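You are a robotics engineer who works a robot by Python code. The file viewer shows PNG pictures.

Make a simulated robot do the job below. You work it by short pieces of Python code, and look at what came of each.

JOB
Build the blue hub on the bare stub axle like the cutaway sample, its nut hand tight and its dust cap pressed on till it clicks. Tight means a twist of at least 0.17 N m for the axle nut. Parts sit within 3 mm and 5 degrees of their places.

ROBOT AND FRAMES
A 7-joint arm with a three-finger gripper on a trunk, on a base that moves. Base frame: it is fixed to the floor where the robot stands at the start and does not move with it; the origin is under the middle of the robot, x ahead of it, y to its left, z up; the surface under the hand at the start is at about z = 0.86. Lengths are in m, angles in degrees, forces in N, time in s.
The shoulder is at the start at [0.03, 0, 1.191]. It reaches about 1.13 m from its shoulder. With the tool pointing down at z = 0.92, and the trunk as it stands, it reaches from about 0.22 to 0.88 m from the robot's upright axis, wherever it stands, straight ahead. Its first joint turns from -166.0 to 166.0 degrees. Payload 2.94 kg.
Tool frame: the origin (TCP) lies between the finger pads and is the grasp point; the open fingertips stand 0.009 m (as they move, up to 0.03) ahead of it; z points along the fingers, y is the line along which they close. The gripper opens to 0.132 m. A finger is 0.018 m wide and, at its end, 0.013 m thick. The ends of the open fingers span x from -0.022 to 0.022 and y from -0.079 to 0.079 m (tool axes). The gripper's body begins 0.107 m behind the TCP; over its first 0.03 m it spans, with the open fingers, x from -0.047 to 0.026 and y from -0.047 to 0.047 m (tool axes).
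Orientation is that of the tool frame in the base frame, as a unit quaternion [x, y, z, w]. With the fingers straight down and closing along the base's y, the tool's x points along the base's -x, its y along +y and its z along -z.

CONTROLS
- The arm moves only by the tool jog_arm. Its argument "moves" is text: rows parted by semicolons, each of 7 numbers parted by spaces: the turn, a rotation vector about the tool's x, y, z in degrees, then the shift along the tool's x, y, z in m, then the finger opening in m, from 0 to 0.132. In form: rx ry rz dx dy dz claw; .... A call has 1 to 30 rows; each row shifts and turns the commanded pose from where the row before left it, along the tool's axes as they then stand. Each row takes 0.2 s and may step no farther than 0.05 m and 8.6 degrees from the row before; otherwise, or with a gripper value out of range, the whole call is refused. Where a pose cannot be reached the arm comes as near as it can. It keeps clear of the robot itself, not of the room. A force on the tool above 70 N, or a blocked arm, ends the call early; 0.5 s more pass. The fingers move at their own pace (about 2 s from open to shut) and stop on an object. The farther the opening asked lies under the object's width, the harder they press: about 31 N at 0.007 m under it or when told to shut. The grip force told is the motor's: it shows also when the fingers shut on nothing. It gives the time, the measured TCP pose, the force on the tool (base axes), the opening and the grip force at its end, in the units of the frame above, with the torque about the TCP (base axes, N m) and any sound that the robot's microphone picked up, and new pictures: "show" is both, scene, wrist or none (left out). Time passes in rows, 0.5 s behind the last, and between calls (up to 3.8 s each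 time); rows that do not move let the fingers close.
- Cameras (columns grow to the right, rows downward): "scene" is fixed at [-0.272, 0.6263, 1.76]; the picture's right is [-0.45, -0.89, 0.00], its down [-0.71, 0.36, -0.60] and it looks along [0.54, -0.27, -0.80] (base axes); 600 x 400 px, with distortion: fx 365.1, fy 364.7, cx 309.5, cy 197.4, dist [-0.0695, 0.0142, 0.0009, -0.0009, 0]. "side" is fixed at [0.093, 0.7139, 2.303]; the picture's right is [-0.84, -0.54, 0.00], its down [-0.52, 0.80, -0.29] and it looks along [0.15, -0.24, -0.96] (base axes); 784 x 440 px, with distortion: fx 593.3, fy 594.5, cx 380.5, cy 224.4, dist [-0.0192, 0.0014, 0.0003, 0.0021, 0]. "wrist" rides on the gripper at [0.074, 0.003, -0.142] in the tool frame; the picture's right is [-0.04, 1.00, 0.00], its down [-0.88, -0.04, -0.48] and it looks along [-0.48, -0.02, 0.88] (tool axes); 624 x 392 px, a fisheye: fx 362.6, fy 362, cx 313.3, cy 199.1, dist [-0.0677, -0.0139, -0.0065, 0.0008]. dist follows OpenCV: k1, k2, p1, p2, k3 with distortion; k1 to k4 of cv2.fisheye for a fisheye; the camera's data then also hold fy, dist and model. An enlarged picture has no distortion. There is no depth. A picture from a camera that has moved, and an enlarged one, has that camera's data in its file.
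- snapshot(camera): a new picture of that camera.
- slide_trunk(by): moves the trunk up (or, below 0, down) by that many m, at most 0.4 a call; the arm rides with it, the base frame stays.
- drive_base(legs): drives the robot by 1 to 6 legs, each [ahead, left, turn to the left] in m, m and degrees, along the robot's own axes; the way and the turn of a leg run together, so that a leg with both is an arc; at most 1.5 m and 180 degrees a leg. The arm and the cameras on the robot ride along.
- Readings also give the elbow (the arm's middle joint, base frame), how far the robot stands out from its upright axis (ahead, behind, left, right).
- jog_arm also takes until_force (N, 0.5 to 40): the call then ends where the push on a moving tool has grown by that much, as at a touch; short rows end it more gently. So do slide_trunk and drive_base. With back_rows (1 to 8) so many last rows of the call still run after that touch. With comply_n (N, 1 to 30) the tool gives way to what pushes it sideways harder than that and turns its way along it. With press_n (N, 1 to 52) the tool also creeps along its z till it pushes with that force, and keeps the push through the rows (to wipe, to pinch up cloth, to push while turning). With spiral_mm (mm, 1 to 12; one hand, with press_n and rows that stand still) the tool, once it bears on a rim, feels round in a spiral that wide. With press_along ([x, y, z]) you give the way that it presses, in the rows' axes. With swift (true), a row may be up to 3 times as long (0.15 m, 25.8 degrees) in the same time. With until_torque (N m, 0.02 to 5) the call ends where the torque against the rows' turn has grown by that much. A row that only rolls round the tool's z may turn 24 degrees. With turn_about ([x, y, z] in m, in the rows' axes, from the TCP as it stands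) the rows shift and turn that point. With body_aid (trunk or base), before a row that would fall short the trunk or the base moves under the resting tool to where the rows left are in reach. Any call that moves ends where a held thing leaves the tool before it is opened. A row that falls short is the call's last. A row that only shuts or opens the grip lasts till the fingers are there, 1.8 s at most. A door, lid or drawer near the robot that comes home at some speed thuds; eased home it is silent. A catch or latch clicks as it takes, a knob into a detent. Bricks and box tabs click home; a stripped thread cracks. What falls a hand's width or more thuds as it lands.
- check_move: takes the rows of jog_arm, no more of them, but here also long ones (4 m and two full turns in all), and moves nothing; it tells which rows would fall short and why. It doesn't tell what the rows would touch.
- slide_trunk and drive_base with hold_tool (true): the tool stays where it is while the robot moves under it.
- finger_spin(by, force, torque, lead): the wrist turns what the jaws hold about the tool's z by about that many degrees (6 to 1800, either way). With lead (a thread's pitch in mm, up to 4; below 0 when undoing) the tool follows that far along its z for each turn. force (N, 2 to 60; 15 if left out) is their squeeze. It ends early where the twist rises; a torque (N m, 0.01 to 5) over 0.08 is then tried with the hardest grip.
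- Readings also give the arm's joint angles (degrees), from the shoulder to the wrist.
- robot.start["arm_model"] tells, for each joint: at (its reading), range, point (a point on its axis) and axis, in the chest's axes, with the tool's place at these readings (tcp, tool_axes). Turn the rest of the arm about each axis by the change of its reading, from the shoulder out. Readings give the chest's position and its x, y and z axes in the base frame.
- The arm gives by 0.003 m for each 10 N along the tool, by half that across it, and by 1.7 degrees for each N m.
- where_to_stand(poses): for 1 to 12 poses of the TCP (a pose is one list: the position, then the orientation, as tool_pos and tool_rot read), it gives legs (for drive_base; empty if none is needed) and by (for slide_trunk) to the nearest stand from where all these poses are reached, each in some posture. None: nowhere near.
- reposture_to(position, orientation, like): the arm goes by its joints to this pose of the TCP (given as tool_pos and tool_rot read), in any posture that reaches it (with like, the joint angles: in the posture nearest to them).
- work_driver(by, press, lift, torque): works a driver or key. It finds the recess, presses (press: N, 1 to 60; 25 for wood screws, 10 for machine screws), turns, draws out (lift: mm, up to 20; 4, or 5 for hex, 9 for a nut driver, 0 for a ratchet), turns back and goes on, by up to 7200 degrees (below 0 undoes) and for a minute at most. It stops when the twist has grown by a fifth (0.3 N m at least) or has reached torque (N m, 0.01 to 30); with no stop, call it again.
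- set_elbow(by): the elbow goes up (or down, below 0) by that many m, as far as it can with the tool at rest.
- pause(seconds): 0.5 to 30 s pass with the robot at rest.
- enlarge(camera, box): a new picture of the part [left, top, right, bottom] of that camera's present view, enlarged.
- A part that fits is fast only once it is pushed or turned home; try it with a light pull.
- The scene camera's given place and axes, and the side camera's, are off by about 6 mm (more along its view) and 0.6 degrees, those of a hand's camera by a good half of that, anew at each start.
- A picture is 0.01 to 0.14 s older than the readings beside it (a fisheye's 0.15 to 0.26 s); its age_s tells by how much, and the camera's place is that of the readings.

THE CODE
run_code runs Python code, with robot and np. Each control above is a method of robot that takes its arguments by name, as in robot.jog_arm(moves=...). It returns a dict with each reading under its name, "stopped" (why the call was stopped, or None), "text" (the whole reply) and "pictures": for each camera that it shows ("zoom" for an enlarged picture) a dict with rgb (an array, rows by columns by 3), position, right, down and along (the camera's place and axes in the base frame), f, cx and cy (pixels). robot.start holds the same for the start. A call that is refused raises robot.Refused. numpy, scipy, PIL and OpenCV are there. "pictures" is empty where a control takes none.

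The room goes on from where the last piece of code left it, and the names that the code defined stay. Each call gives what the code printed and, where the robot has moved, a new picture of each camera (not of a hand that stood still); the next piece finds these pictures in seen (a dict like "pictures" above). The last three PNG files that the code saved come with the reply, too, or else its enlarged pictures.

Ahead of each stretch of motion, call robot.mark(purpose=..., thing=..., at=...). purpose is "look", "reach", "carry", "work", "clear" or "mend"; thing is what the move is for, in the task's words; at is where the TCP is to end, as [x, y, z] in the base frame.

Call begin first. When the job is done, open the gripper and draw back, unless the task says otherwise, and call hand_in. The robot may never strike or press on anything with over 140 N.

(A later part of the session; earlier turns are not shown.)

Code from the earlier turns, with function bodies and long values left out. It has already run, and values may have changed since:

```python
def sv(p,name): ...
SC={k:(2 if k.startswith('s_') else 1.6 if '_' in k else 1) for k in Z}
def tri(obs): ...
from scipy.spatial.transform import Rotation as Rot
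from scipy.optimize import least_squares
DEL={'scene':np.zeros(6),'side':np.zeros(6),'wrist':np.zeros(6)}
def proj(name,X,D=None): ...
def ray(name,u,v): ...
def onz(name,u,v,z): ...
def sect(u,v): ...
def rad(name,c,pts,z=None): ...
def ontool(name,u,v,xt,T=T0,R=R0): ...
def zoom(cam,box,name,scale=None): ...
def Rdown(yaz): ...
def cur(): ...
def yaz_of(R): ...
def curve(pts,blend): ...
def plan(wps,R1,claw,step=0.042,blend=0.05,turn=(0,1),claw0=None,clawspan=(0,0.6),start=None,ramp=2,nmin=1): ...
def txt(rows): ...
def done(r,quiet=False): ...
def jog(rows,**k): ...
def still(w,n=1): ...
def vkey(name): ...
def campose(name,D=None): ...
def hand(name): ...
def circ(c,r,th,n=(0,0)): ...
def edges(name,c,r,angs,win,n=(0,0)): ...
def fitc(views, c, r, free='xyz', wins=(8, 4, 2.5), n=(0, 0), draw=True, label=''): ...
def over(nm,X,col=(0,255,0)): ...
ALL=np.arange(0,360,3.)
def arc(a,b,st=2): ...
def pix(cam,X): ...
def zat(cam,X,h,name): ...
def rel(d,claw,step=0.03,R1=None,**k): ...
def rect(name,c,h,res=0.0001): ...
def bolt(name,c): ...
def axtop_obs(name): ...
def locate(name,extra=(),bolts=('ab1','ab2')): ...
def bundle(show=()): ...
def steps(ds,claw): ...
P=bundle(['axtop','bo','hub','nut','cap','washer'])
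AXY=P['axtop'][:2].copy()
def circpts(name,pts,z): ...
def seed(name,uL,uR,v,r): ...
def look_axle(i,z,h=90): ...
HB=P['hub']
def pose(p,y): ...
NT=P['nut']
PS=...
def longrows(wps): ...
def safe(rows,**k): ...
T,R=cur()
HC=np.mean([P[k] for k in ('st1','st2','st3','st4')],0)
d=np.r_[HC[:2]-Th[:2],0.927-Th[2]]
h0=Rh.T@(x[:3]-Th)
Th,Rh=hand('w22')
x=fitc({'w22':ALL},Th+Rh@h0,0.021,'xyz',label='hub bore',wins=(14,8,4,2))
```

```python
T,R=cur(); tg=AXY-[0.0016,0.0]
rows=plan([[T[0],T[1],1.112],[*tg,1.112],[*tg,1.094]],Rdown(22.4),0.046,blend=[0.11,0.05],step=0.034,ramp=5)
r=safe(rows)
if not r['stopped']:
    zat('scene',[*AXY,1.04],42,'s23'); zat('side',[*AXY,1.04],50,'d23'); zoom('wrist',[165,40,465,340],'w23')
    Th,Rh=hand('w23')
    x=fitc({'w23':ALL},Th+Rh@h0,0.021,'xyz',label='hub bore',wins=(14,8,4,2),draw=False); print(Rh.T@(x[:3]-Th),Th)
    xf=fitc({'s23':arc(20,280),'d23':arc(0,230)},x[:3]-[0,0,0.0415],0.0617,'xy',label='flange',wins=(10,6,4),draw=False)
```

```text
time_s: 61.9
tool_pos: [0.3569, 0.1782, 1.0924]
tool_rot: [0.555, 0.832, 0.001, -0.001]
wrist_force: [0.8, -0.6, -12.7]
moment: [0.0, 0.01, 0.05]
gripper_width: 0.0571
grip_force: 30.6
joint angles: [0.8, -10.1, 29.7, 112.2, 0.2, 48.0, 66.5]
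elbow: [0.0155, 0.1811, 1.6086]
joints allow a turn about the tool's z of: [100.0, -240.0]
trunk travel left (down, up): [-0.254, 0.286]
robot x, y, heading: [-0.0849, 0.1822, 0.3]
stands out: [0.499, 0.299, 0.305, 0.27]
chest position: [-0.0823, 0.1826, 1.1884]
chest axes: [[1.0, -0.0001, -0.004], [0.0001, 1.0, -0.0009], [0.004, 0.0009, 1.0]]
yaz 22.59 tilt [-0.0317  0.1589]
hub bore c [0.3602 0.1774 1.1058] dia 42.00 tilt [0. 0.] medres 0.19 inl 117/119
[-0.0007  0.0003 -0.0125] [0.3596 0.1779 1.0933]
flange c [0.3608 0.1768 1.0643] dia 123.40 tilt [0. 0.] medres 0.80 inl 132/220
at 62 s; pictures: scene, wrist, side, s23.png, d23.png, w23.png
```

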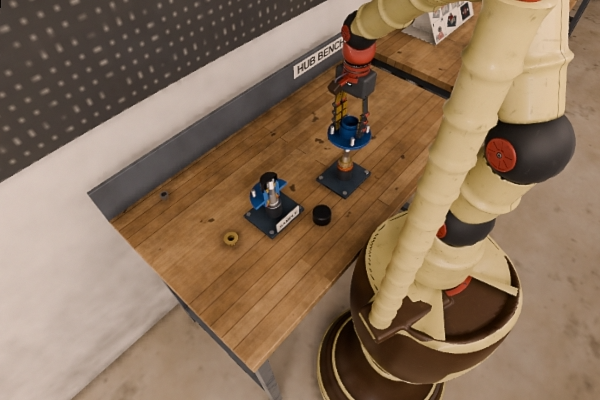

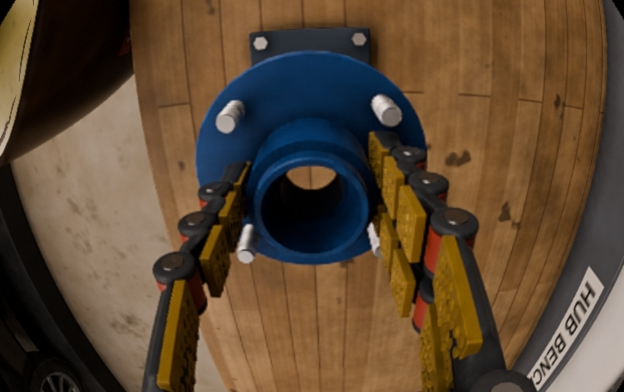

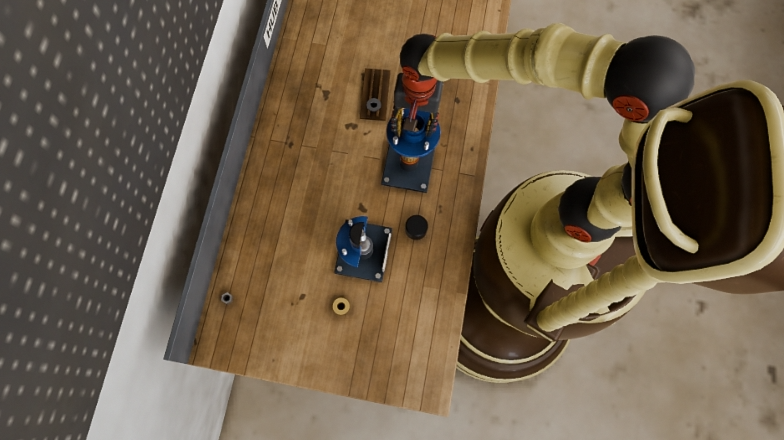

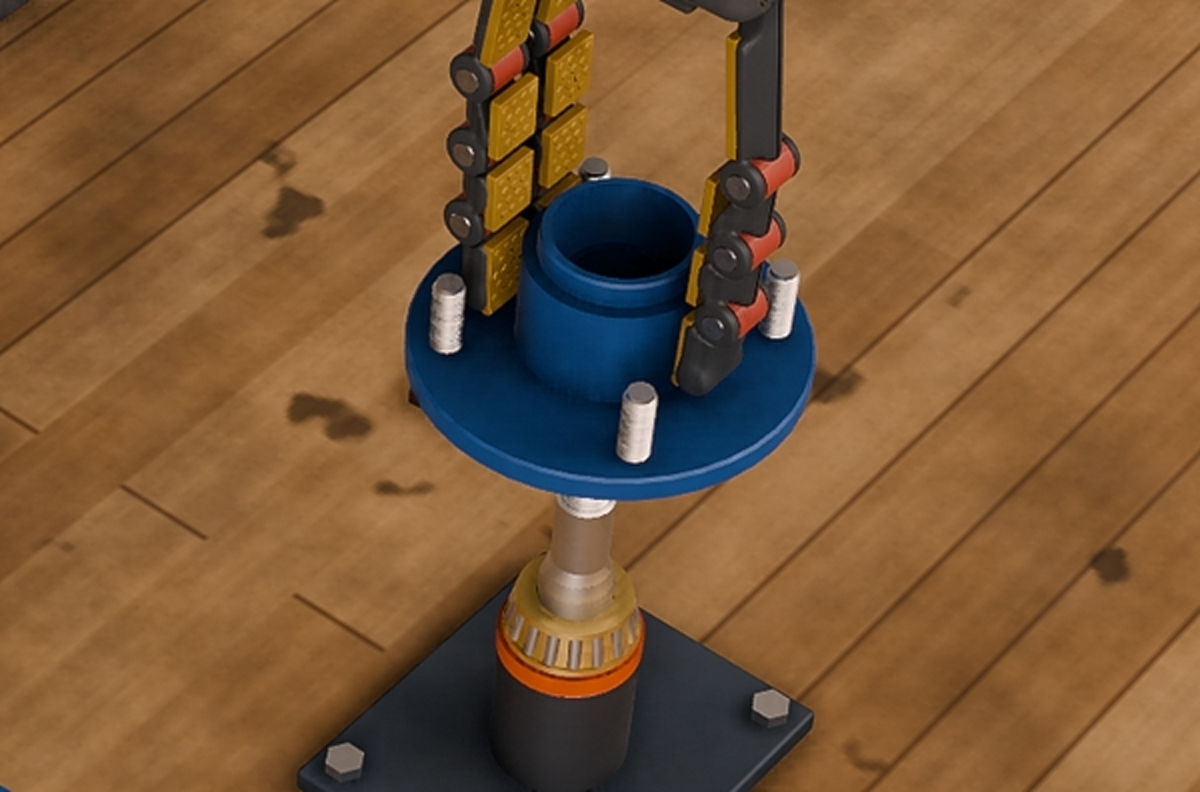

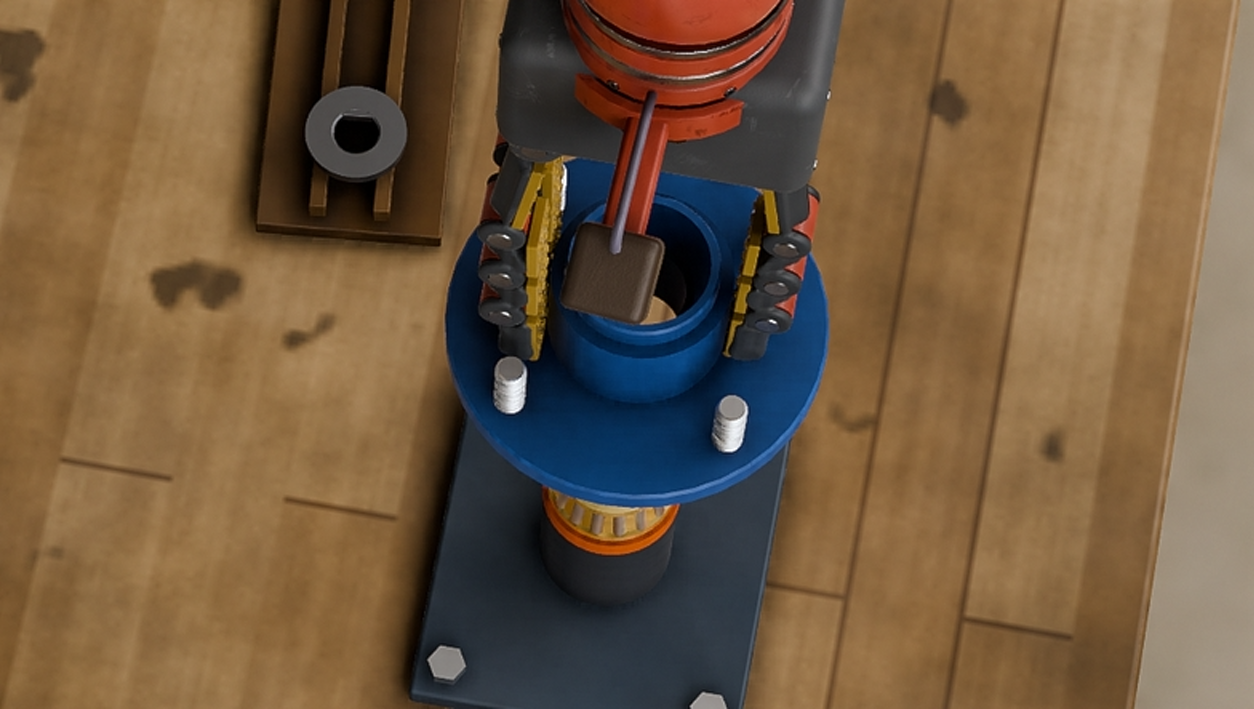

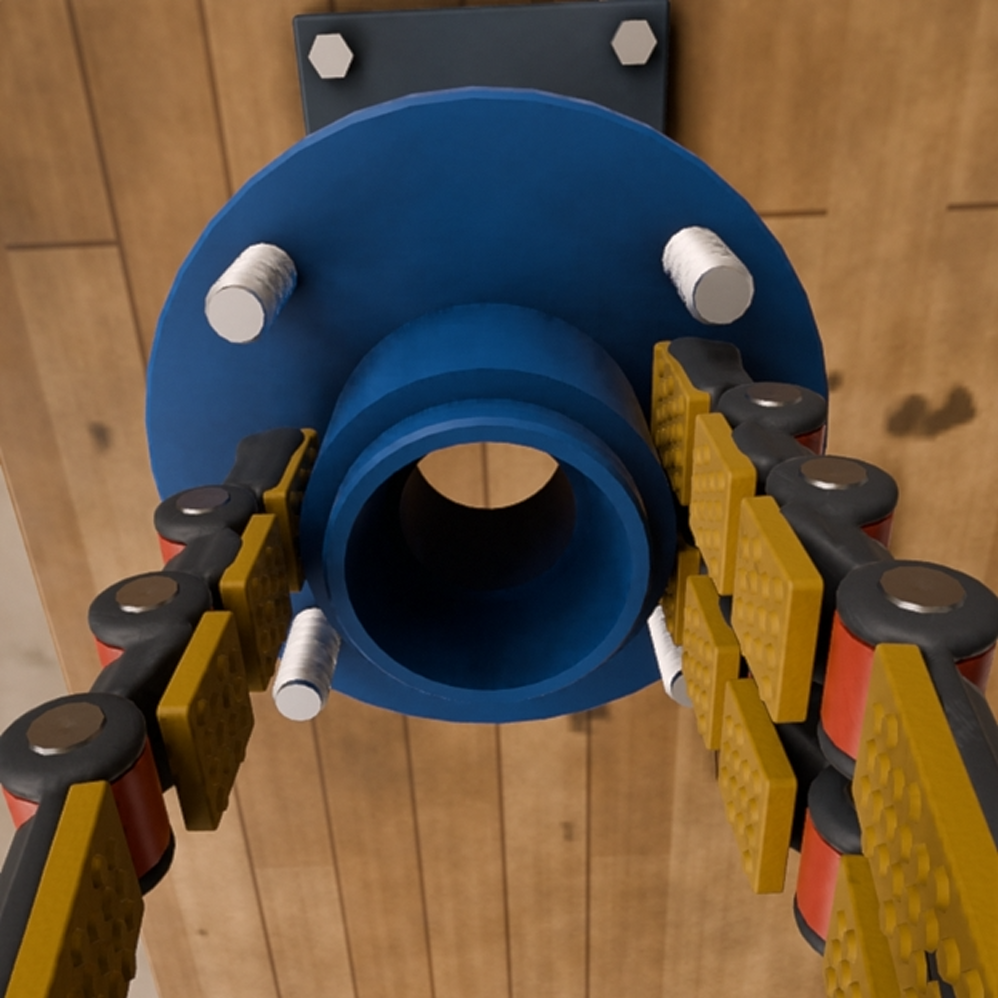

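```python
def locate2(name,free,fixed=(),bolts=('ab1','ab2')):
    ob=[(name,P[b],bolt(name,P[b])[0]) for b in bolts]+list(fixed); k=vkey(name)
    X0=np.array([tri(o)[0] for o in free])
    def res(x):
        D=dict(DEL); D[k]=x[:6]; r=[(proj(n,X,D)-uv)/SC[n]/0.6 for n,X,uv in ob]
        for X,o in zip(x[6:].reshape(-1,3),free): r+=[(proj(n,X,D)-[u,v])/SC[n]/0.6 for n,u,v in o]
        return np.r_[np.concatenate(r),x[:6]/np.array([.001]*3+[.002]*3)]
    s=least_squares(res,np.r_[np.zeros(6),X0.ravel()],x_scale=1e-3); DEL[k]=s.x[:6]; print('view',s.x[:3]*1000,np.degrees(s.x[3:6]),s.fun[:-6].round(1))
    return s.x[6:].reshape(-1,3)
S=locate2('w23',[[('s23',449,283),('d23',510,367),('w23',723,295)],[('s23',640,391),('d23',732,407),('w23',236,314)],[('s23',783,269),('w23',298,702)]])
print(S,(S[0]+S[2])/2)
Th,Rh=hand('w23'); c=Th+Rh@h0; print(c,np.degrees(Rh[:2,2]))
d=np.r_[AXY-c[:2],0.956+0.072-c[2]]; print(d); assert np.linalg.norm(d[:2])<0.004
T,R=cur()
r=safe(plan([T+[d[0],d[1],-0.015],T+d],R,0.046,blend=0.01,step=0.02))
zat('scene',[*AXY,0.98],36,'s24'); zat('side',[*AXY,0.99],42,'d24'); zoom('wrist',[165,15,465,315],'w24')
```

```text
view [-0.6324 -0.5862  0.1466] [-0.1714  0.2095  0.1542] [ 2.7  0.6 -1.   0.9  0.2 -0.3 -1.  -0.4 -0.5 -0.2  0.5  0.7 -1.5 -1.1 -0.5 -0.3  0.5 -0.5  0.1 -0.4]
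[[0.3795 0.2236 1.0884]
 [0.314  0.1968 1.0886]
 [0.3408 0.1316 1.0884]] [0.3601 0.1776 1.0884]
[0.3601 0.1774 1.1056] [ 0.256  -0.1877]
[ 0.001   0.001  -0.0776]
time_s: 63.5
tool_pos: [0.3594, 0.1778, 1.0136]
tool_rot: [0.555, 0.832, 0.001, -0.001]
wrist_force: [-0.1, 0.6, -12.1]
moment: [0.05, -0.03, 0.03]
gripper_width: 0.0571
grip_force: 30.4
joint angles: [0.7, -5.2, 35.1, 112.4, 0.3, 37.4, 66.5]
elbow: [0.0689, 0.1801, 1.585]
joints allow a turn about the tool's z of: [100.0, -240.0]
trunk travel left (down, up): [-0.254, 0.286]
robot x, y, heading: [-0.0849, 0.1822, 0.3]
stands out: [0.501, 0.299, 0.305, 0.27]
chest position: [-0.0821, 0.1826, 1.1884]
chest axes: [[1.0, -0.0001, -0.0041], [0.0001, 1.0, -0.0009], [0.0041, 0.0009, 1.0]]
yaz 22.59 tilt [-0.0317  0.1589]
at 63 s; pictures: scene, wrist, side, s24.png, d24.png, w24.png
```

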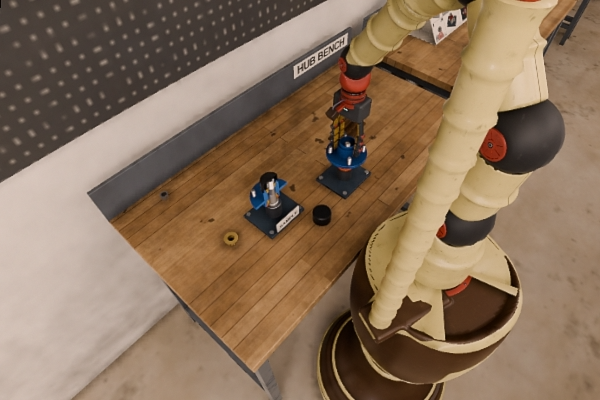

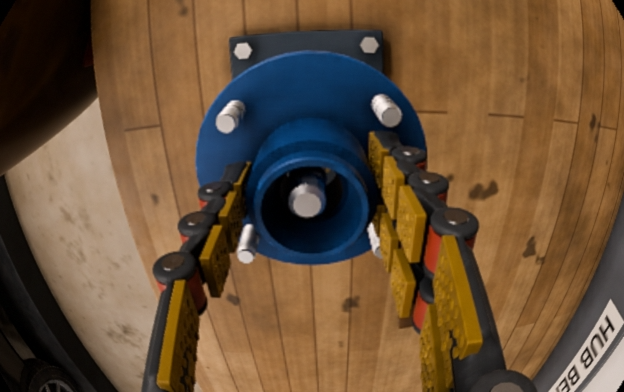

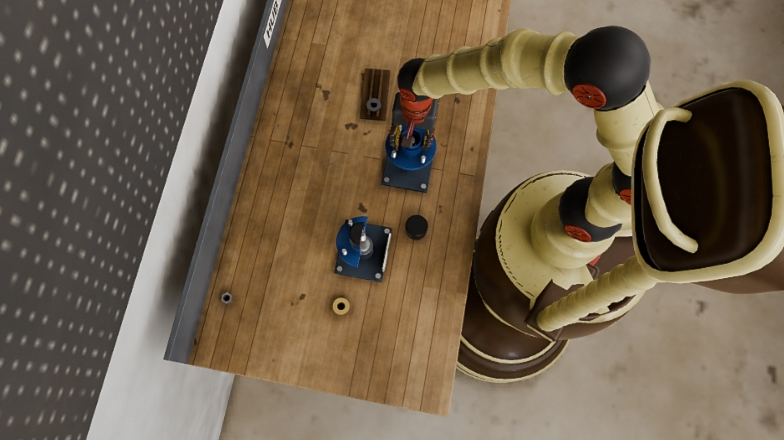

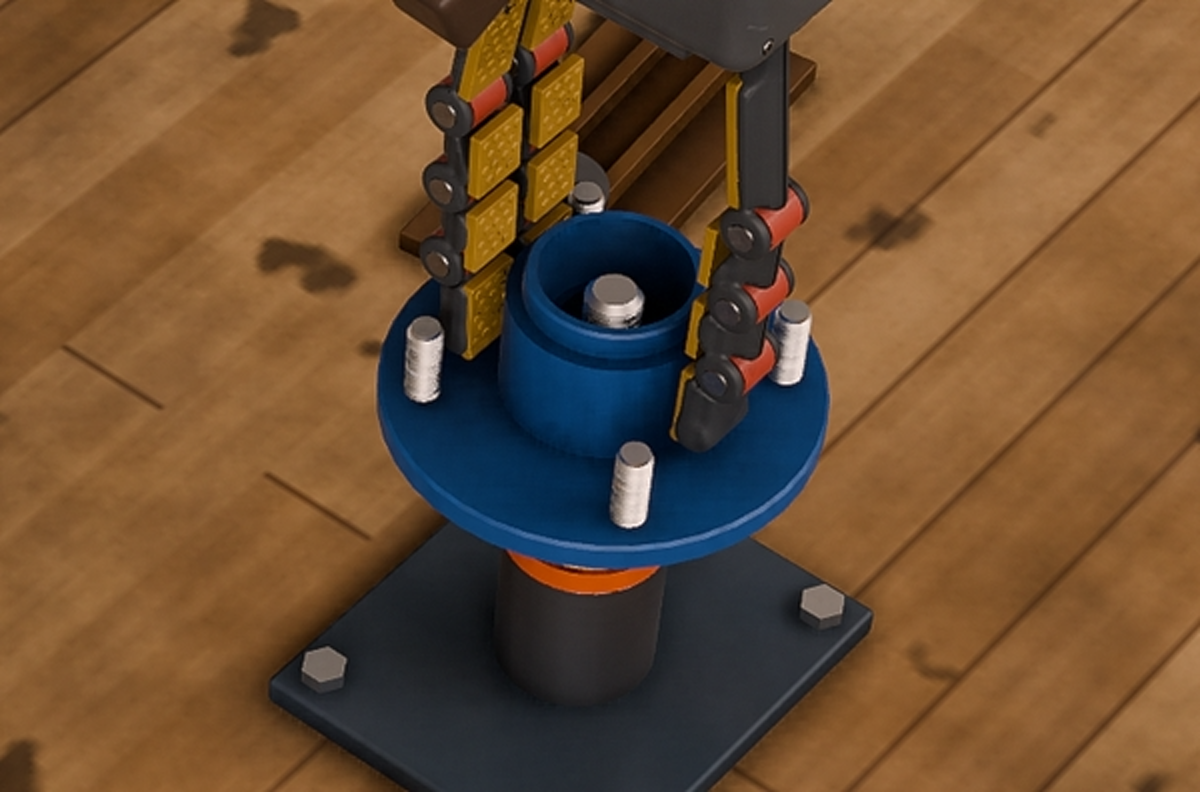

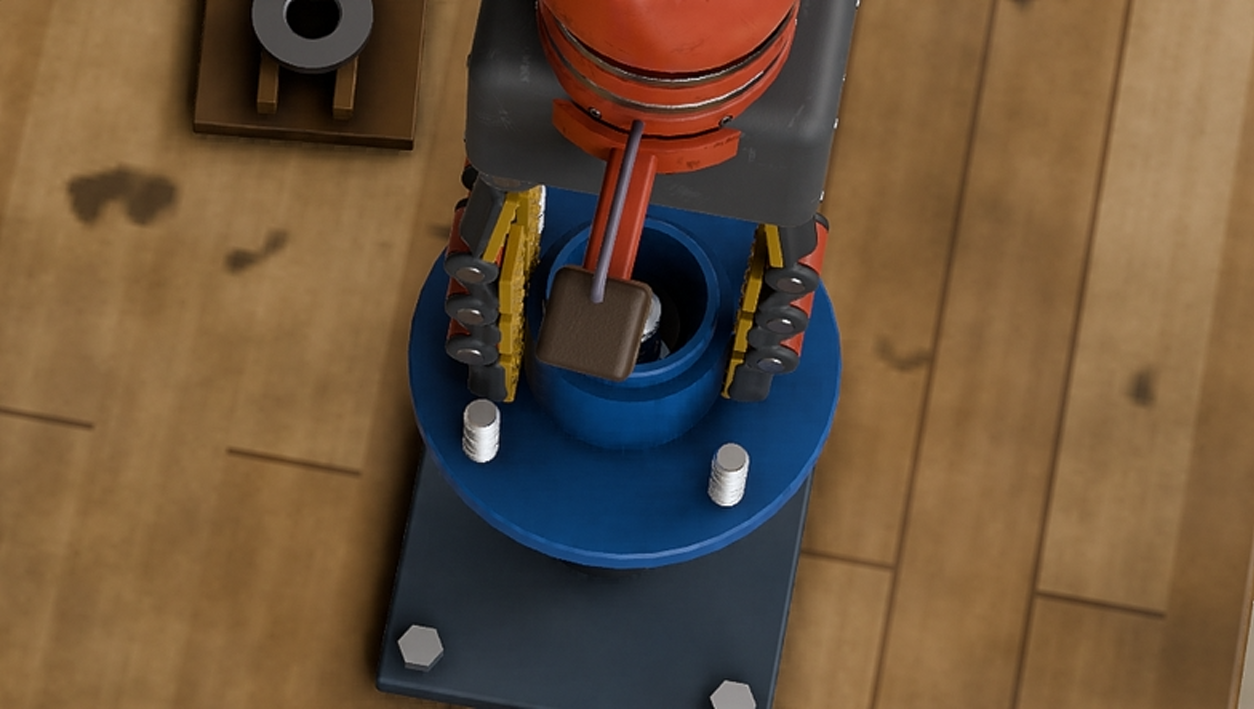

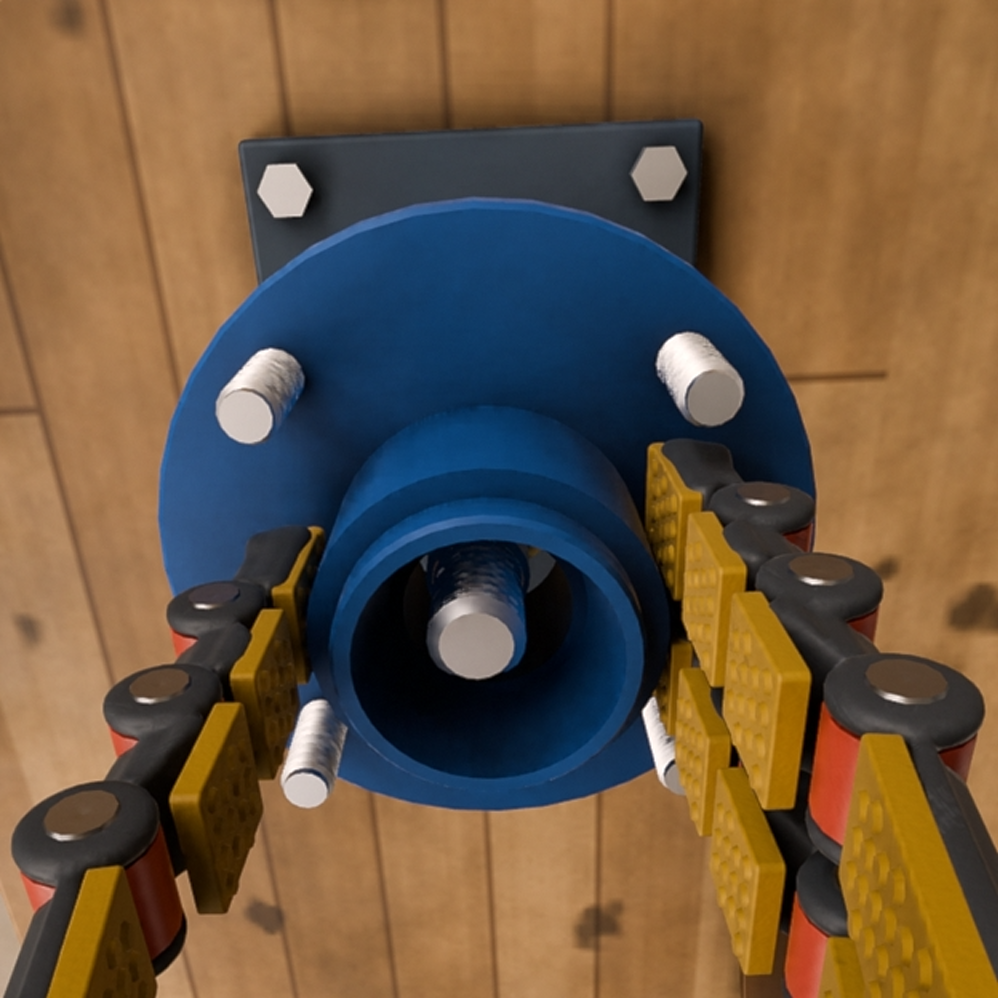

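```python
S=locate2('w24',[[('s24',425,327),('d24',482,412),('w24',715,398)],[('s24',635,453),('d24',732,456),('w24',245,416)],[('s24',794,309),('w24',307,790)]],[('w24',P['axtop'],np.array([477,646]))])
print(S,(S[0]+S[2])/2)
Th,Rh=hand('w24'); c=Th+Rh@h0; print(c,np.degrees(Rh[:2,2]))
d=AXY-c[:2]; print(d); assert np.linalg.norm(d)<0.004
r=jog(steps([[*(d/2),-0.003]]*2+[[0,0,-0.004]]*3+[[0,0,-0.003]]*6,0.046),until_force=16)
zat('scene',[*AXY,0.98],36,'s25'); zat('side',[*AXY,0.99],42,'d25'); zoom('wrist',[165,15,465,315],'w25')
x=fitc({'s25':arc(-60,200)},[*AXY,1.0015],0.021,'z',label='hub top',wins=(14,8,4,2))
```

```text
view [-0.0904  0.4939 -0.0118] [0.0611 0.181  0.0036] [ 1.8 -0.   0.3 -0.6  2.2 -0.2 -1.1 -1.3 -3.  -0.9 -2.3 -0.3  0.1  0.9 -2.2  0.1 -0.9  0.6 -0.5  0.6 -0.1  0.4]
[[0.3817 0.2247 1.0109]
 [0.3161 0.1974 1.0099]
 [0.3436 0.1317 1.0095]] [0.3626 0.1782 1.0102]
[0.3625 0.1786 1.0281] [ 0.1882 -0.0271]
[-0.0014 -0.0001]
time_s: 66.3
tool_pos: [0.3592, 0.1791, 0.9879]
tool_rot: [0.555, 0.832, 0.002, 0.0]
wrist_force: [0.4, -0.1, -10.4]
moment: [0.02, -0.05, 0.0]
gripper_width: 0.0571
grip_force: 31.3
joint angles: [0.7, -3.3, 37.0, 112.2, 0.3, 33.9, 66.5]
elbow: [0.0884, 0.1811, 1.5763]
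joints allow a turn about the tool's z of: [100.0, -240.0]
trunk travel left (down, up): [-0.254, 0.286]
robot x, y, heading: [-0.0849, 0.1822, 0.3]
stands out: [0.5, 0.299, 0.305, 0.27]
chest position: [-0.082, 0.1826, 1.1883]
chest axes: [[1.0, -0.0001, -0.0042], [0.0001, 1.0, -0.0009], [0.0042, 0.0009, 1.0]]
stopped in row 11: the force on the tool changed by as much as was asked; the commanded pose now lies on the row's line, as far along as the tool got
yaz 22.59 tilt [0.1272 0.1906]
hub top c [0.3611 0.1784 1.0019] dia 42.00 tilt [0. 0.] medres 0.13 inl 115/122
at 66 s; pictures: scene, wrist, side, d25.png, w25.png, s25.png
```

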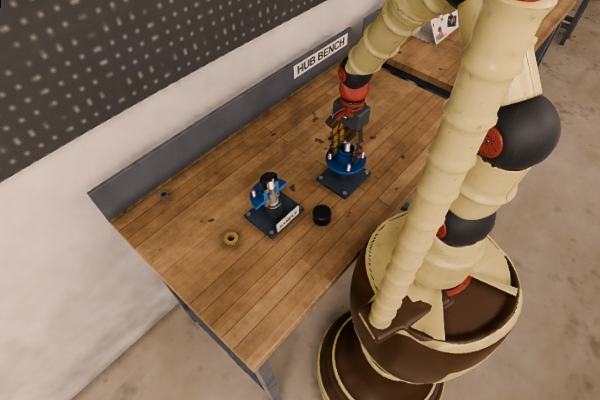

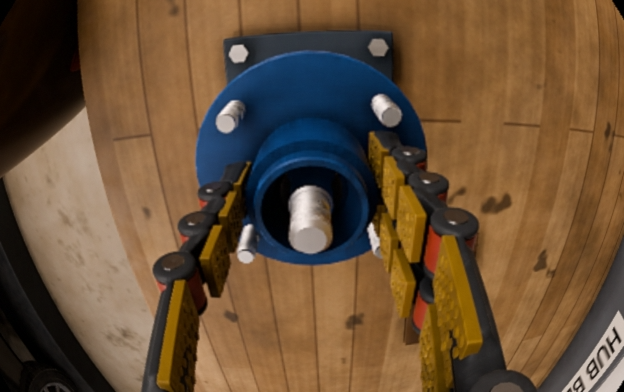

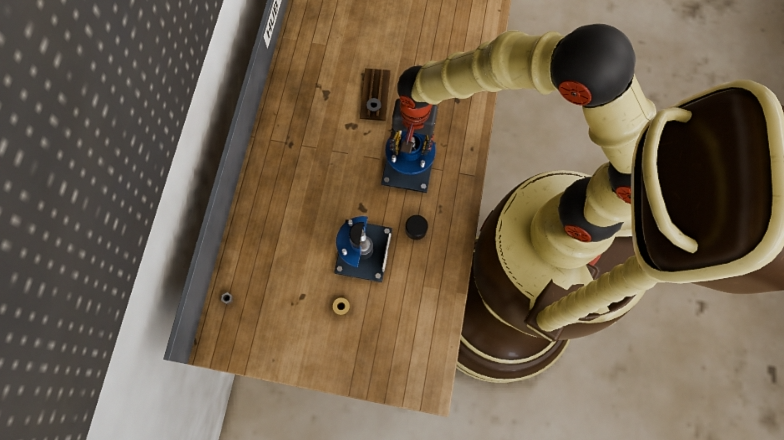

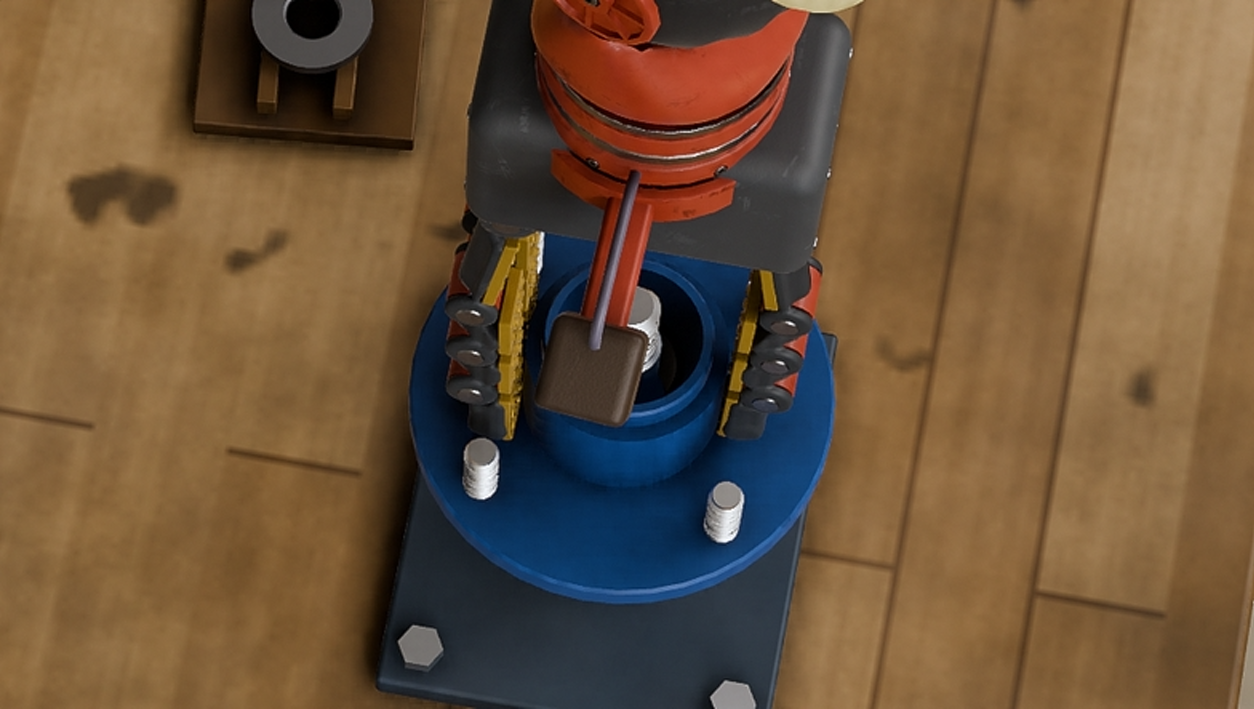

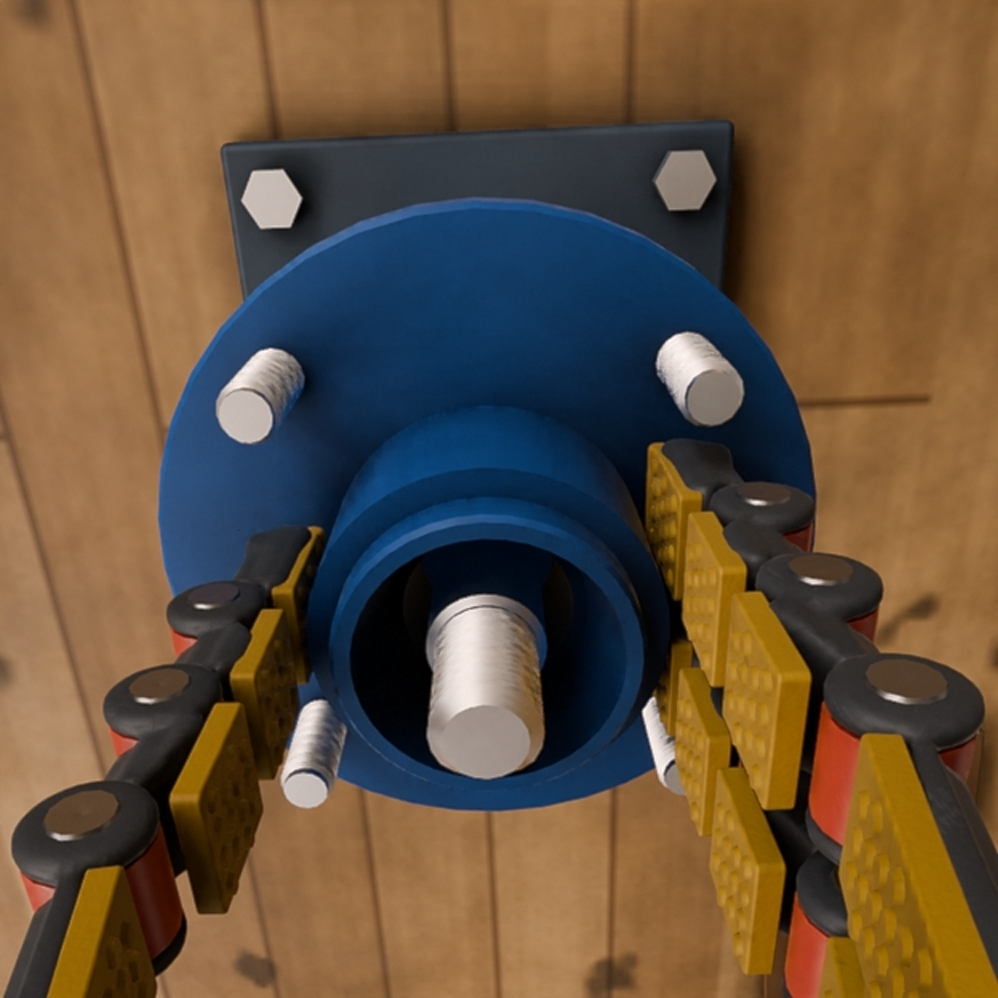

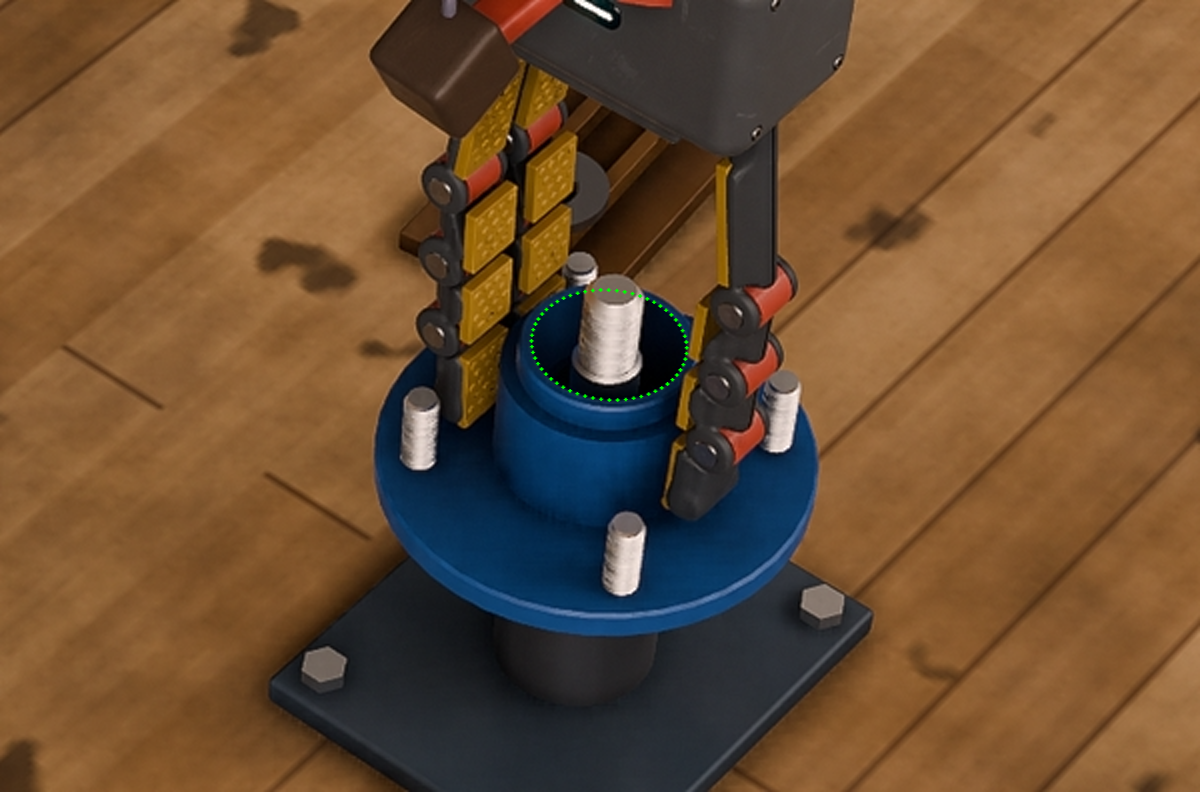

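```python
T,R=cur(); BO=P['bo']
robot.mark(purpose='clear',thing='blue hub',at=T.tolist())
r=done(robot.jog_arm(moves=txt([[0,0,0,0,0,0.002,0.046]]+still(0.074))),quiet=True); print(r['gripper_width'],r['wrist_force'])
T,R=cur()
zat('scene',[*AXY,0.98],36,'s26a'); x=fitc({'s26a':arc(-60,200)},[*AXY,1.0015],0.021,'z',label='hub top',wins=(8,4,2),draw=False)
rows=plan([[T[0],T[1],1.083],[BO[0]-0.0015,BO[1]+0.001,1.083],[BO[0]-0.0015,BO[1]+0.001,0.932]],Rdown(24),0.060,blend=[0.035,0.08],step=0.046,claw0=0.074,clawspan=(0.25,1))
robot.mark(purpose='reach',thing='small outer bearing',at=[BO[0],BO[1],0.900])
r=safe(rows)
zat('scene',[*AXY,0.98],36,'s26a'); zat('side',[*AXY,0.99],42,'d26a'); zat('wrist',BO,100,'w26')
Th,Rh=hand('w26')
x=fitc({'w26':ALL},BO,0.0096,'xyz',label='bo hole',wins=(16,8,4,2),draw=False); print(Rh.T@(x[:3]-Th))
x=fitc({'w26':ALL},x[:3],0.02035,'xyz',label='bo top',wins=(6,4,2)); print(Rh.T@(x[:3]-Th),Th)
```

```text
0.0739 [0.3, -0.2, -0.2]
hub top c [0.3611 0.1784 1.0016] dia 42.00 tilt [0. 0.] medres 0.13 inl 118/122
time_s: 70.9
tool_pos: [0.2951, 0.583, 0.9334]
tool_rot: [0.548, 0.836, -0.002, 0.001]
wrist_force: [-0.5, -0.4, -0.6]
moment: [0.02, 0.0, 0.01]
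gripper_width: 0.0599
grip_force: 0.1
joint angles: [-48.7, 15.0, 35.0, 94.6, -0.2, 35.2, 115.2]
elbow: [0.1107, 0.3754, 1.5204]
joints allow a turn about the tool's z of: [50.0, -280.0]
trunk travel left (down, up): [-0.254, 0.286]
robot x, y, heading: [-0.0849, 0.1823, 0.3]
stands out: [0.449, 0.299, 0.494, 0.27]
chest position: [-0.0834, 0.1871, 1.1888]
chest axes: [[1.0, -0.0001, -0.0033], [0.0001, 1.0, -0.0041], [0.0033, 0.0041, 1.0]]
yaz 23.51 tilt [-0.0298 -0.2546]
bo hole c [0.2974 0.5818 0.8838] dia 19.20 tilt [0. 0.] medres 0.01 inl 120/120
[-0.0013  0.0001  0.0517]
bo top c [0.2975 0.5814 0.8825] dia 40.70 tilt [0. 0.] medres 0.10 inl 108/112
[-0.0017  0.0001  0.053 ] [0.2967 0.5833 0.9355]
at 71 s; pictures: scene, wrist, side, s26a.png, d26a.png, w26.png
```

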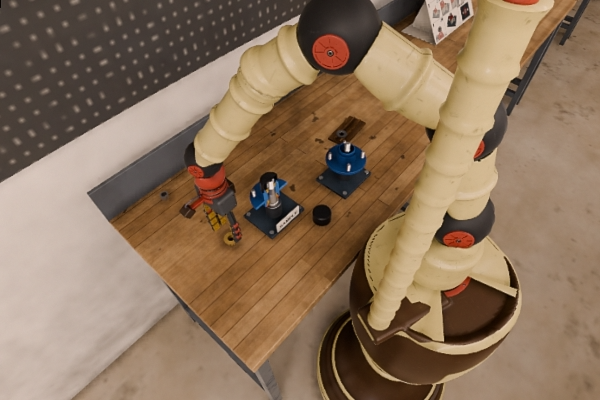

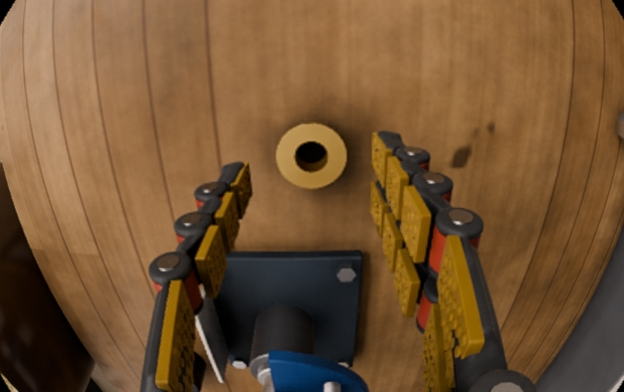

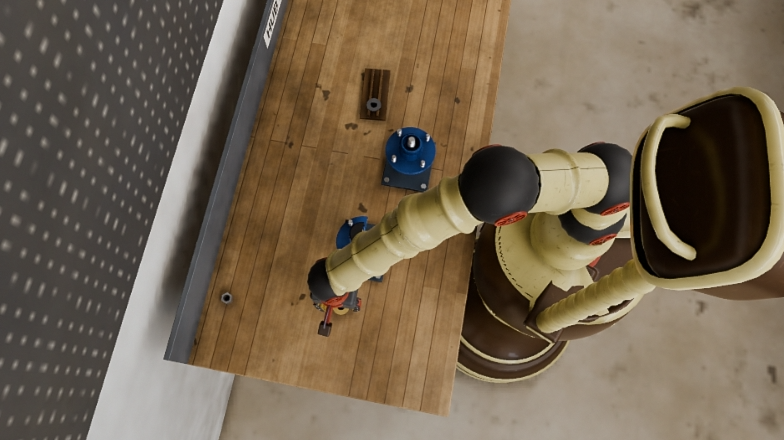

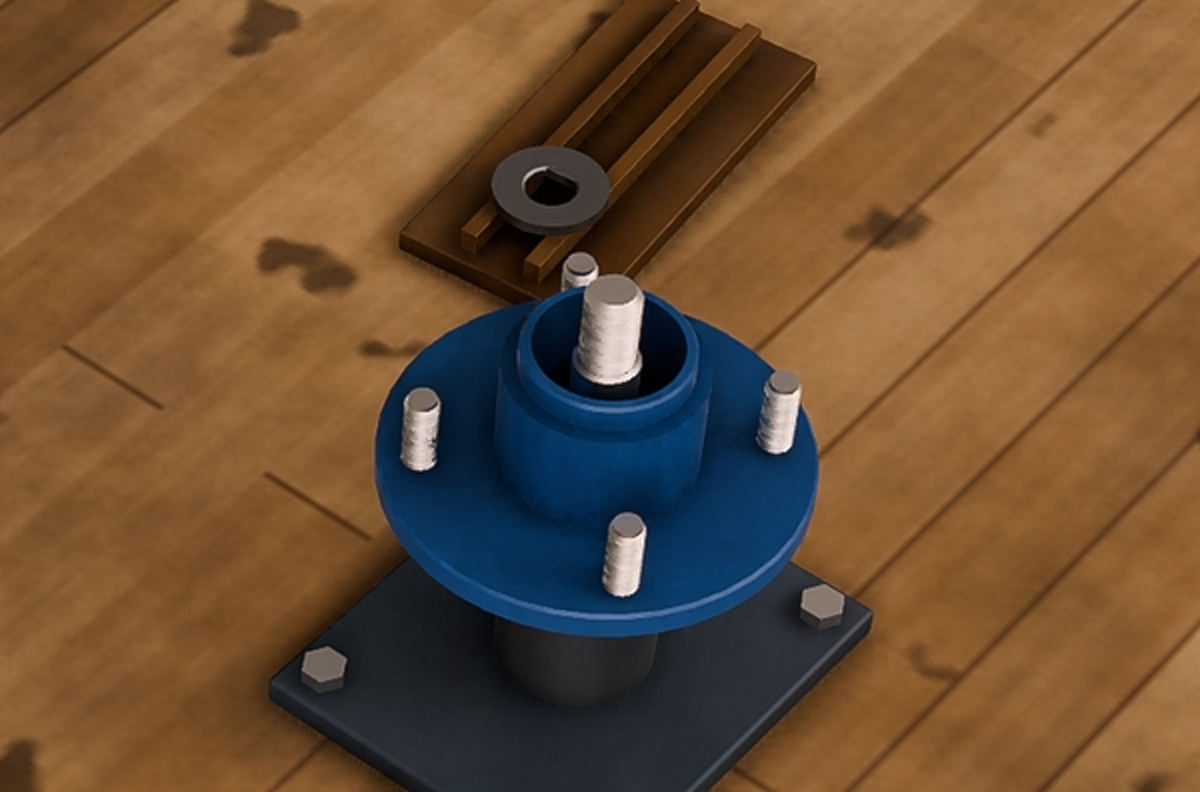

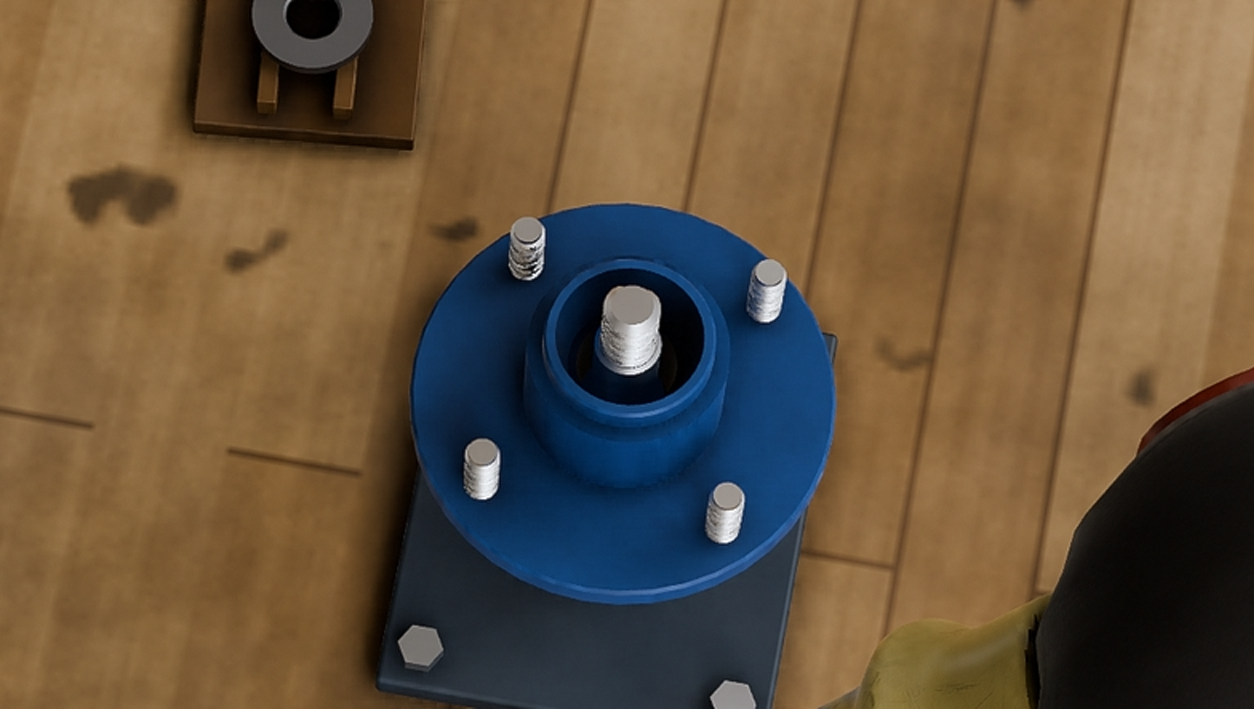

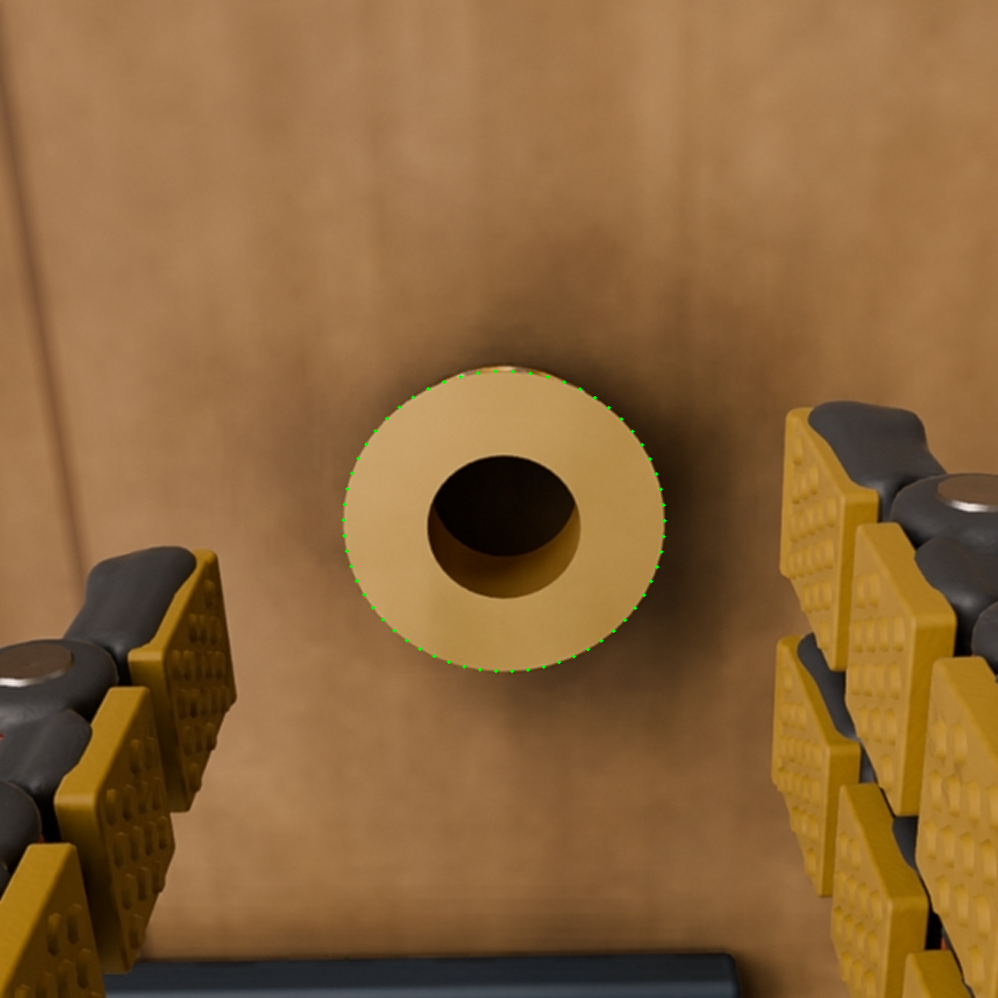

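```python
T,R=cur()
r=safe(plan([T+R@[-0.0015,-0.0002,0.0352]],R,0.060,step=0.016)+still(0.035,2))
zat('wrist',BO,90,'w27'); zat('scene',BO+[0,0,.005],24,'s27')
Th,Rh=hand('w27')
x=fitc({'w27':ALL},Th+Rh@[0,0.0004,0.0172],0.00963,'xyz',label='bo hole',wins=(16,8,4,2),draw=False); print(Rh.T@(x[:3]-Th))
x=fitc({'w27':ALL},x[:3],0.0203,'xyzab',label='bo top',wins=(6,4,2)); h0=Rh.T@(x[:3]-Th); print(h0,Th)
```

```text
time_s: 73.6
tool_pos: [0.2959, 0.5816, 0.8978]
tool_rot: [0.544, 0.839, -0.003, 0.0]
wrist_force: [-0.6, -0.3, 2.2]
mean force: [-0.59, -0.12, 1.08]
moment: [0.03, -0.02, -0.03]
gripper_width: 0.0398
grip_force: 14.7
joint angles: [-48.5, 18.3, 36.6, 93.2, -0.1, 32.0, 114.5]
elbow: [0.1231, 0.3889, 1.4973]
joints allow a turn about the tool's z of: [50.0, -280.0]
trunk travel left (down, up): [-0.254, 0.286]
robot x, y, heading: [-0.0849, 0.1822, 0.3]
stands out: [0.451, 0.299, 0.494, 0.27]
chest position: [-0.0837, 0.1869, 1.1888]
chest axes: [[1.0, -0.0001, -0.003], [0.0001, 1.0, -0.004], [0.003, 0.004, 1.0]]
yaz 24.08 tilt [-0.187  -0.2885]
bo hole c [0.298  0.5825 0.8855] dia 19.26 tilt [0. 0.] medres 0.01 inl 120/120
[0.0002 0.0003 0.0151]
bo top c [0.2982 0.5822 0.8847] dia 40.60 tilt [0.11 0.12] medres 0.21 inl 105/115
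[-0.0001  0.0003  0.0159] [0.2979 0.5823 0.9006]
at 74 s; pictures: scene, wrist, side, s27.png, w27.png
```

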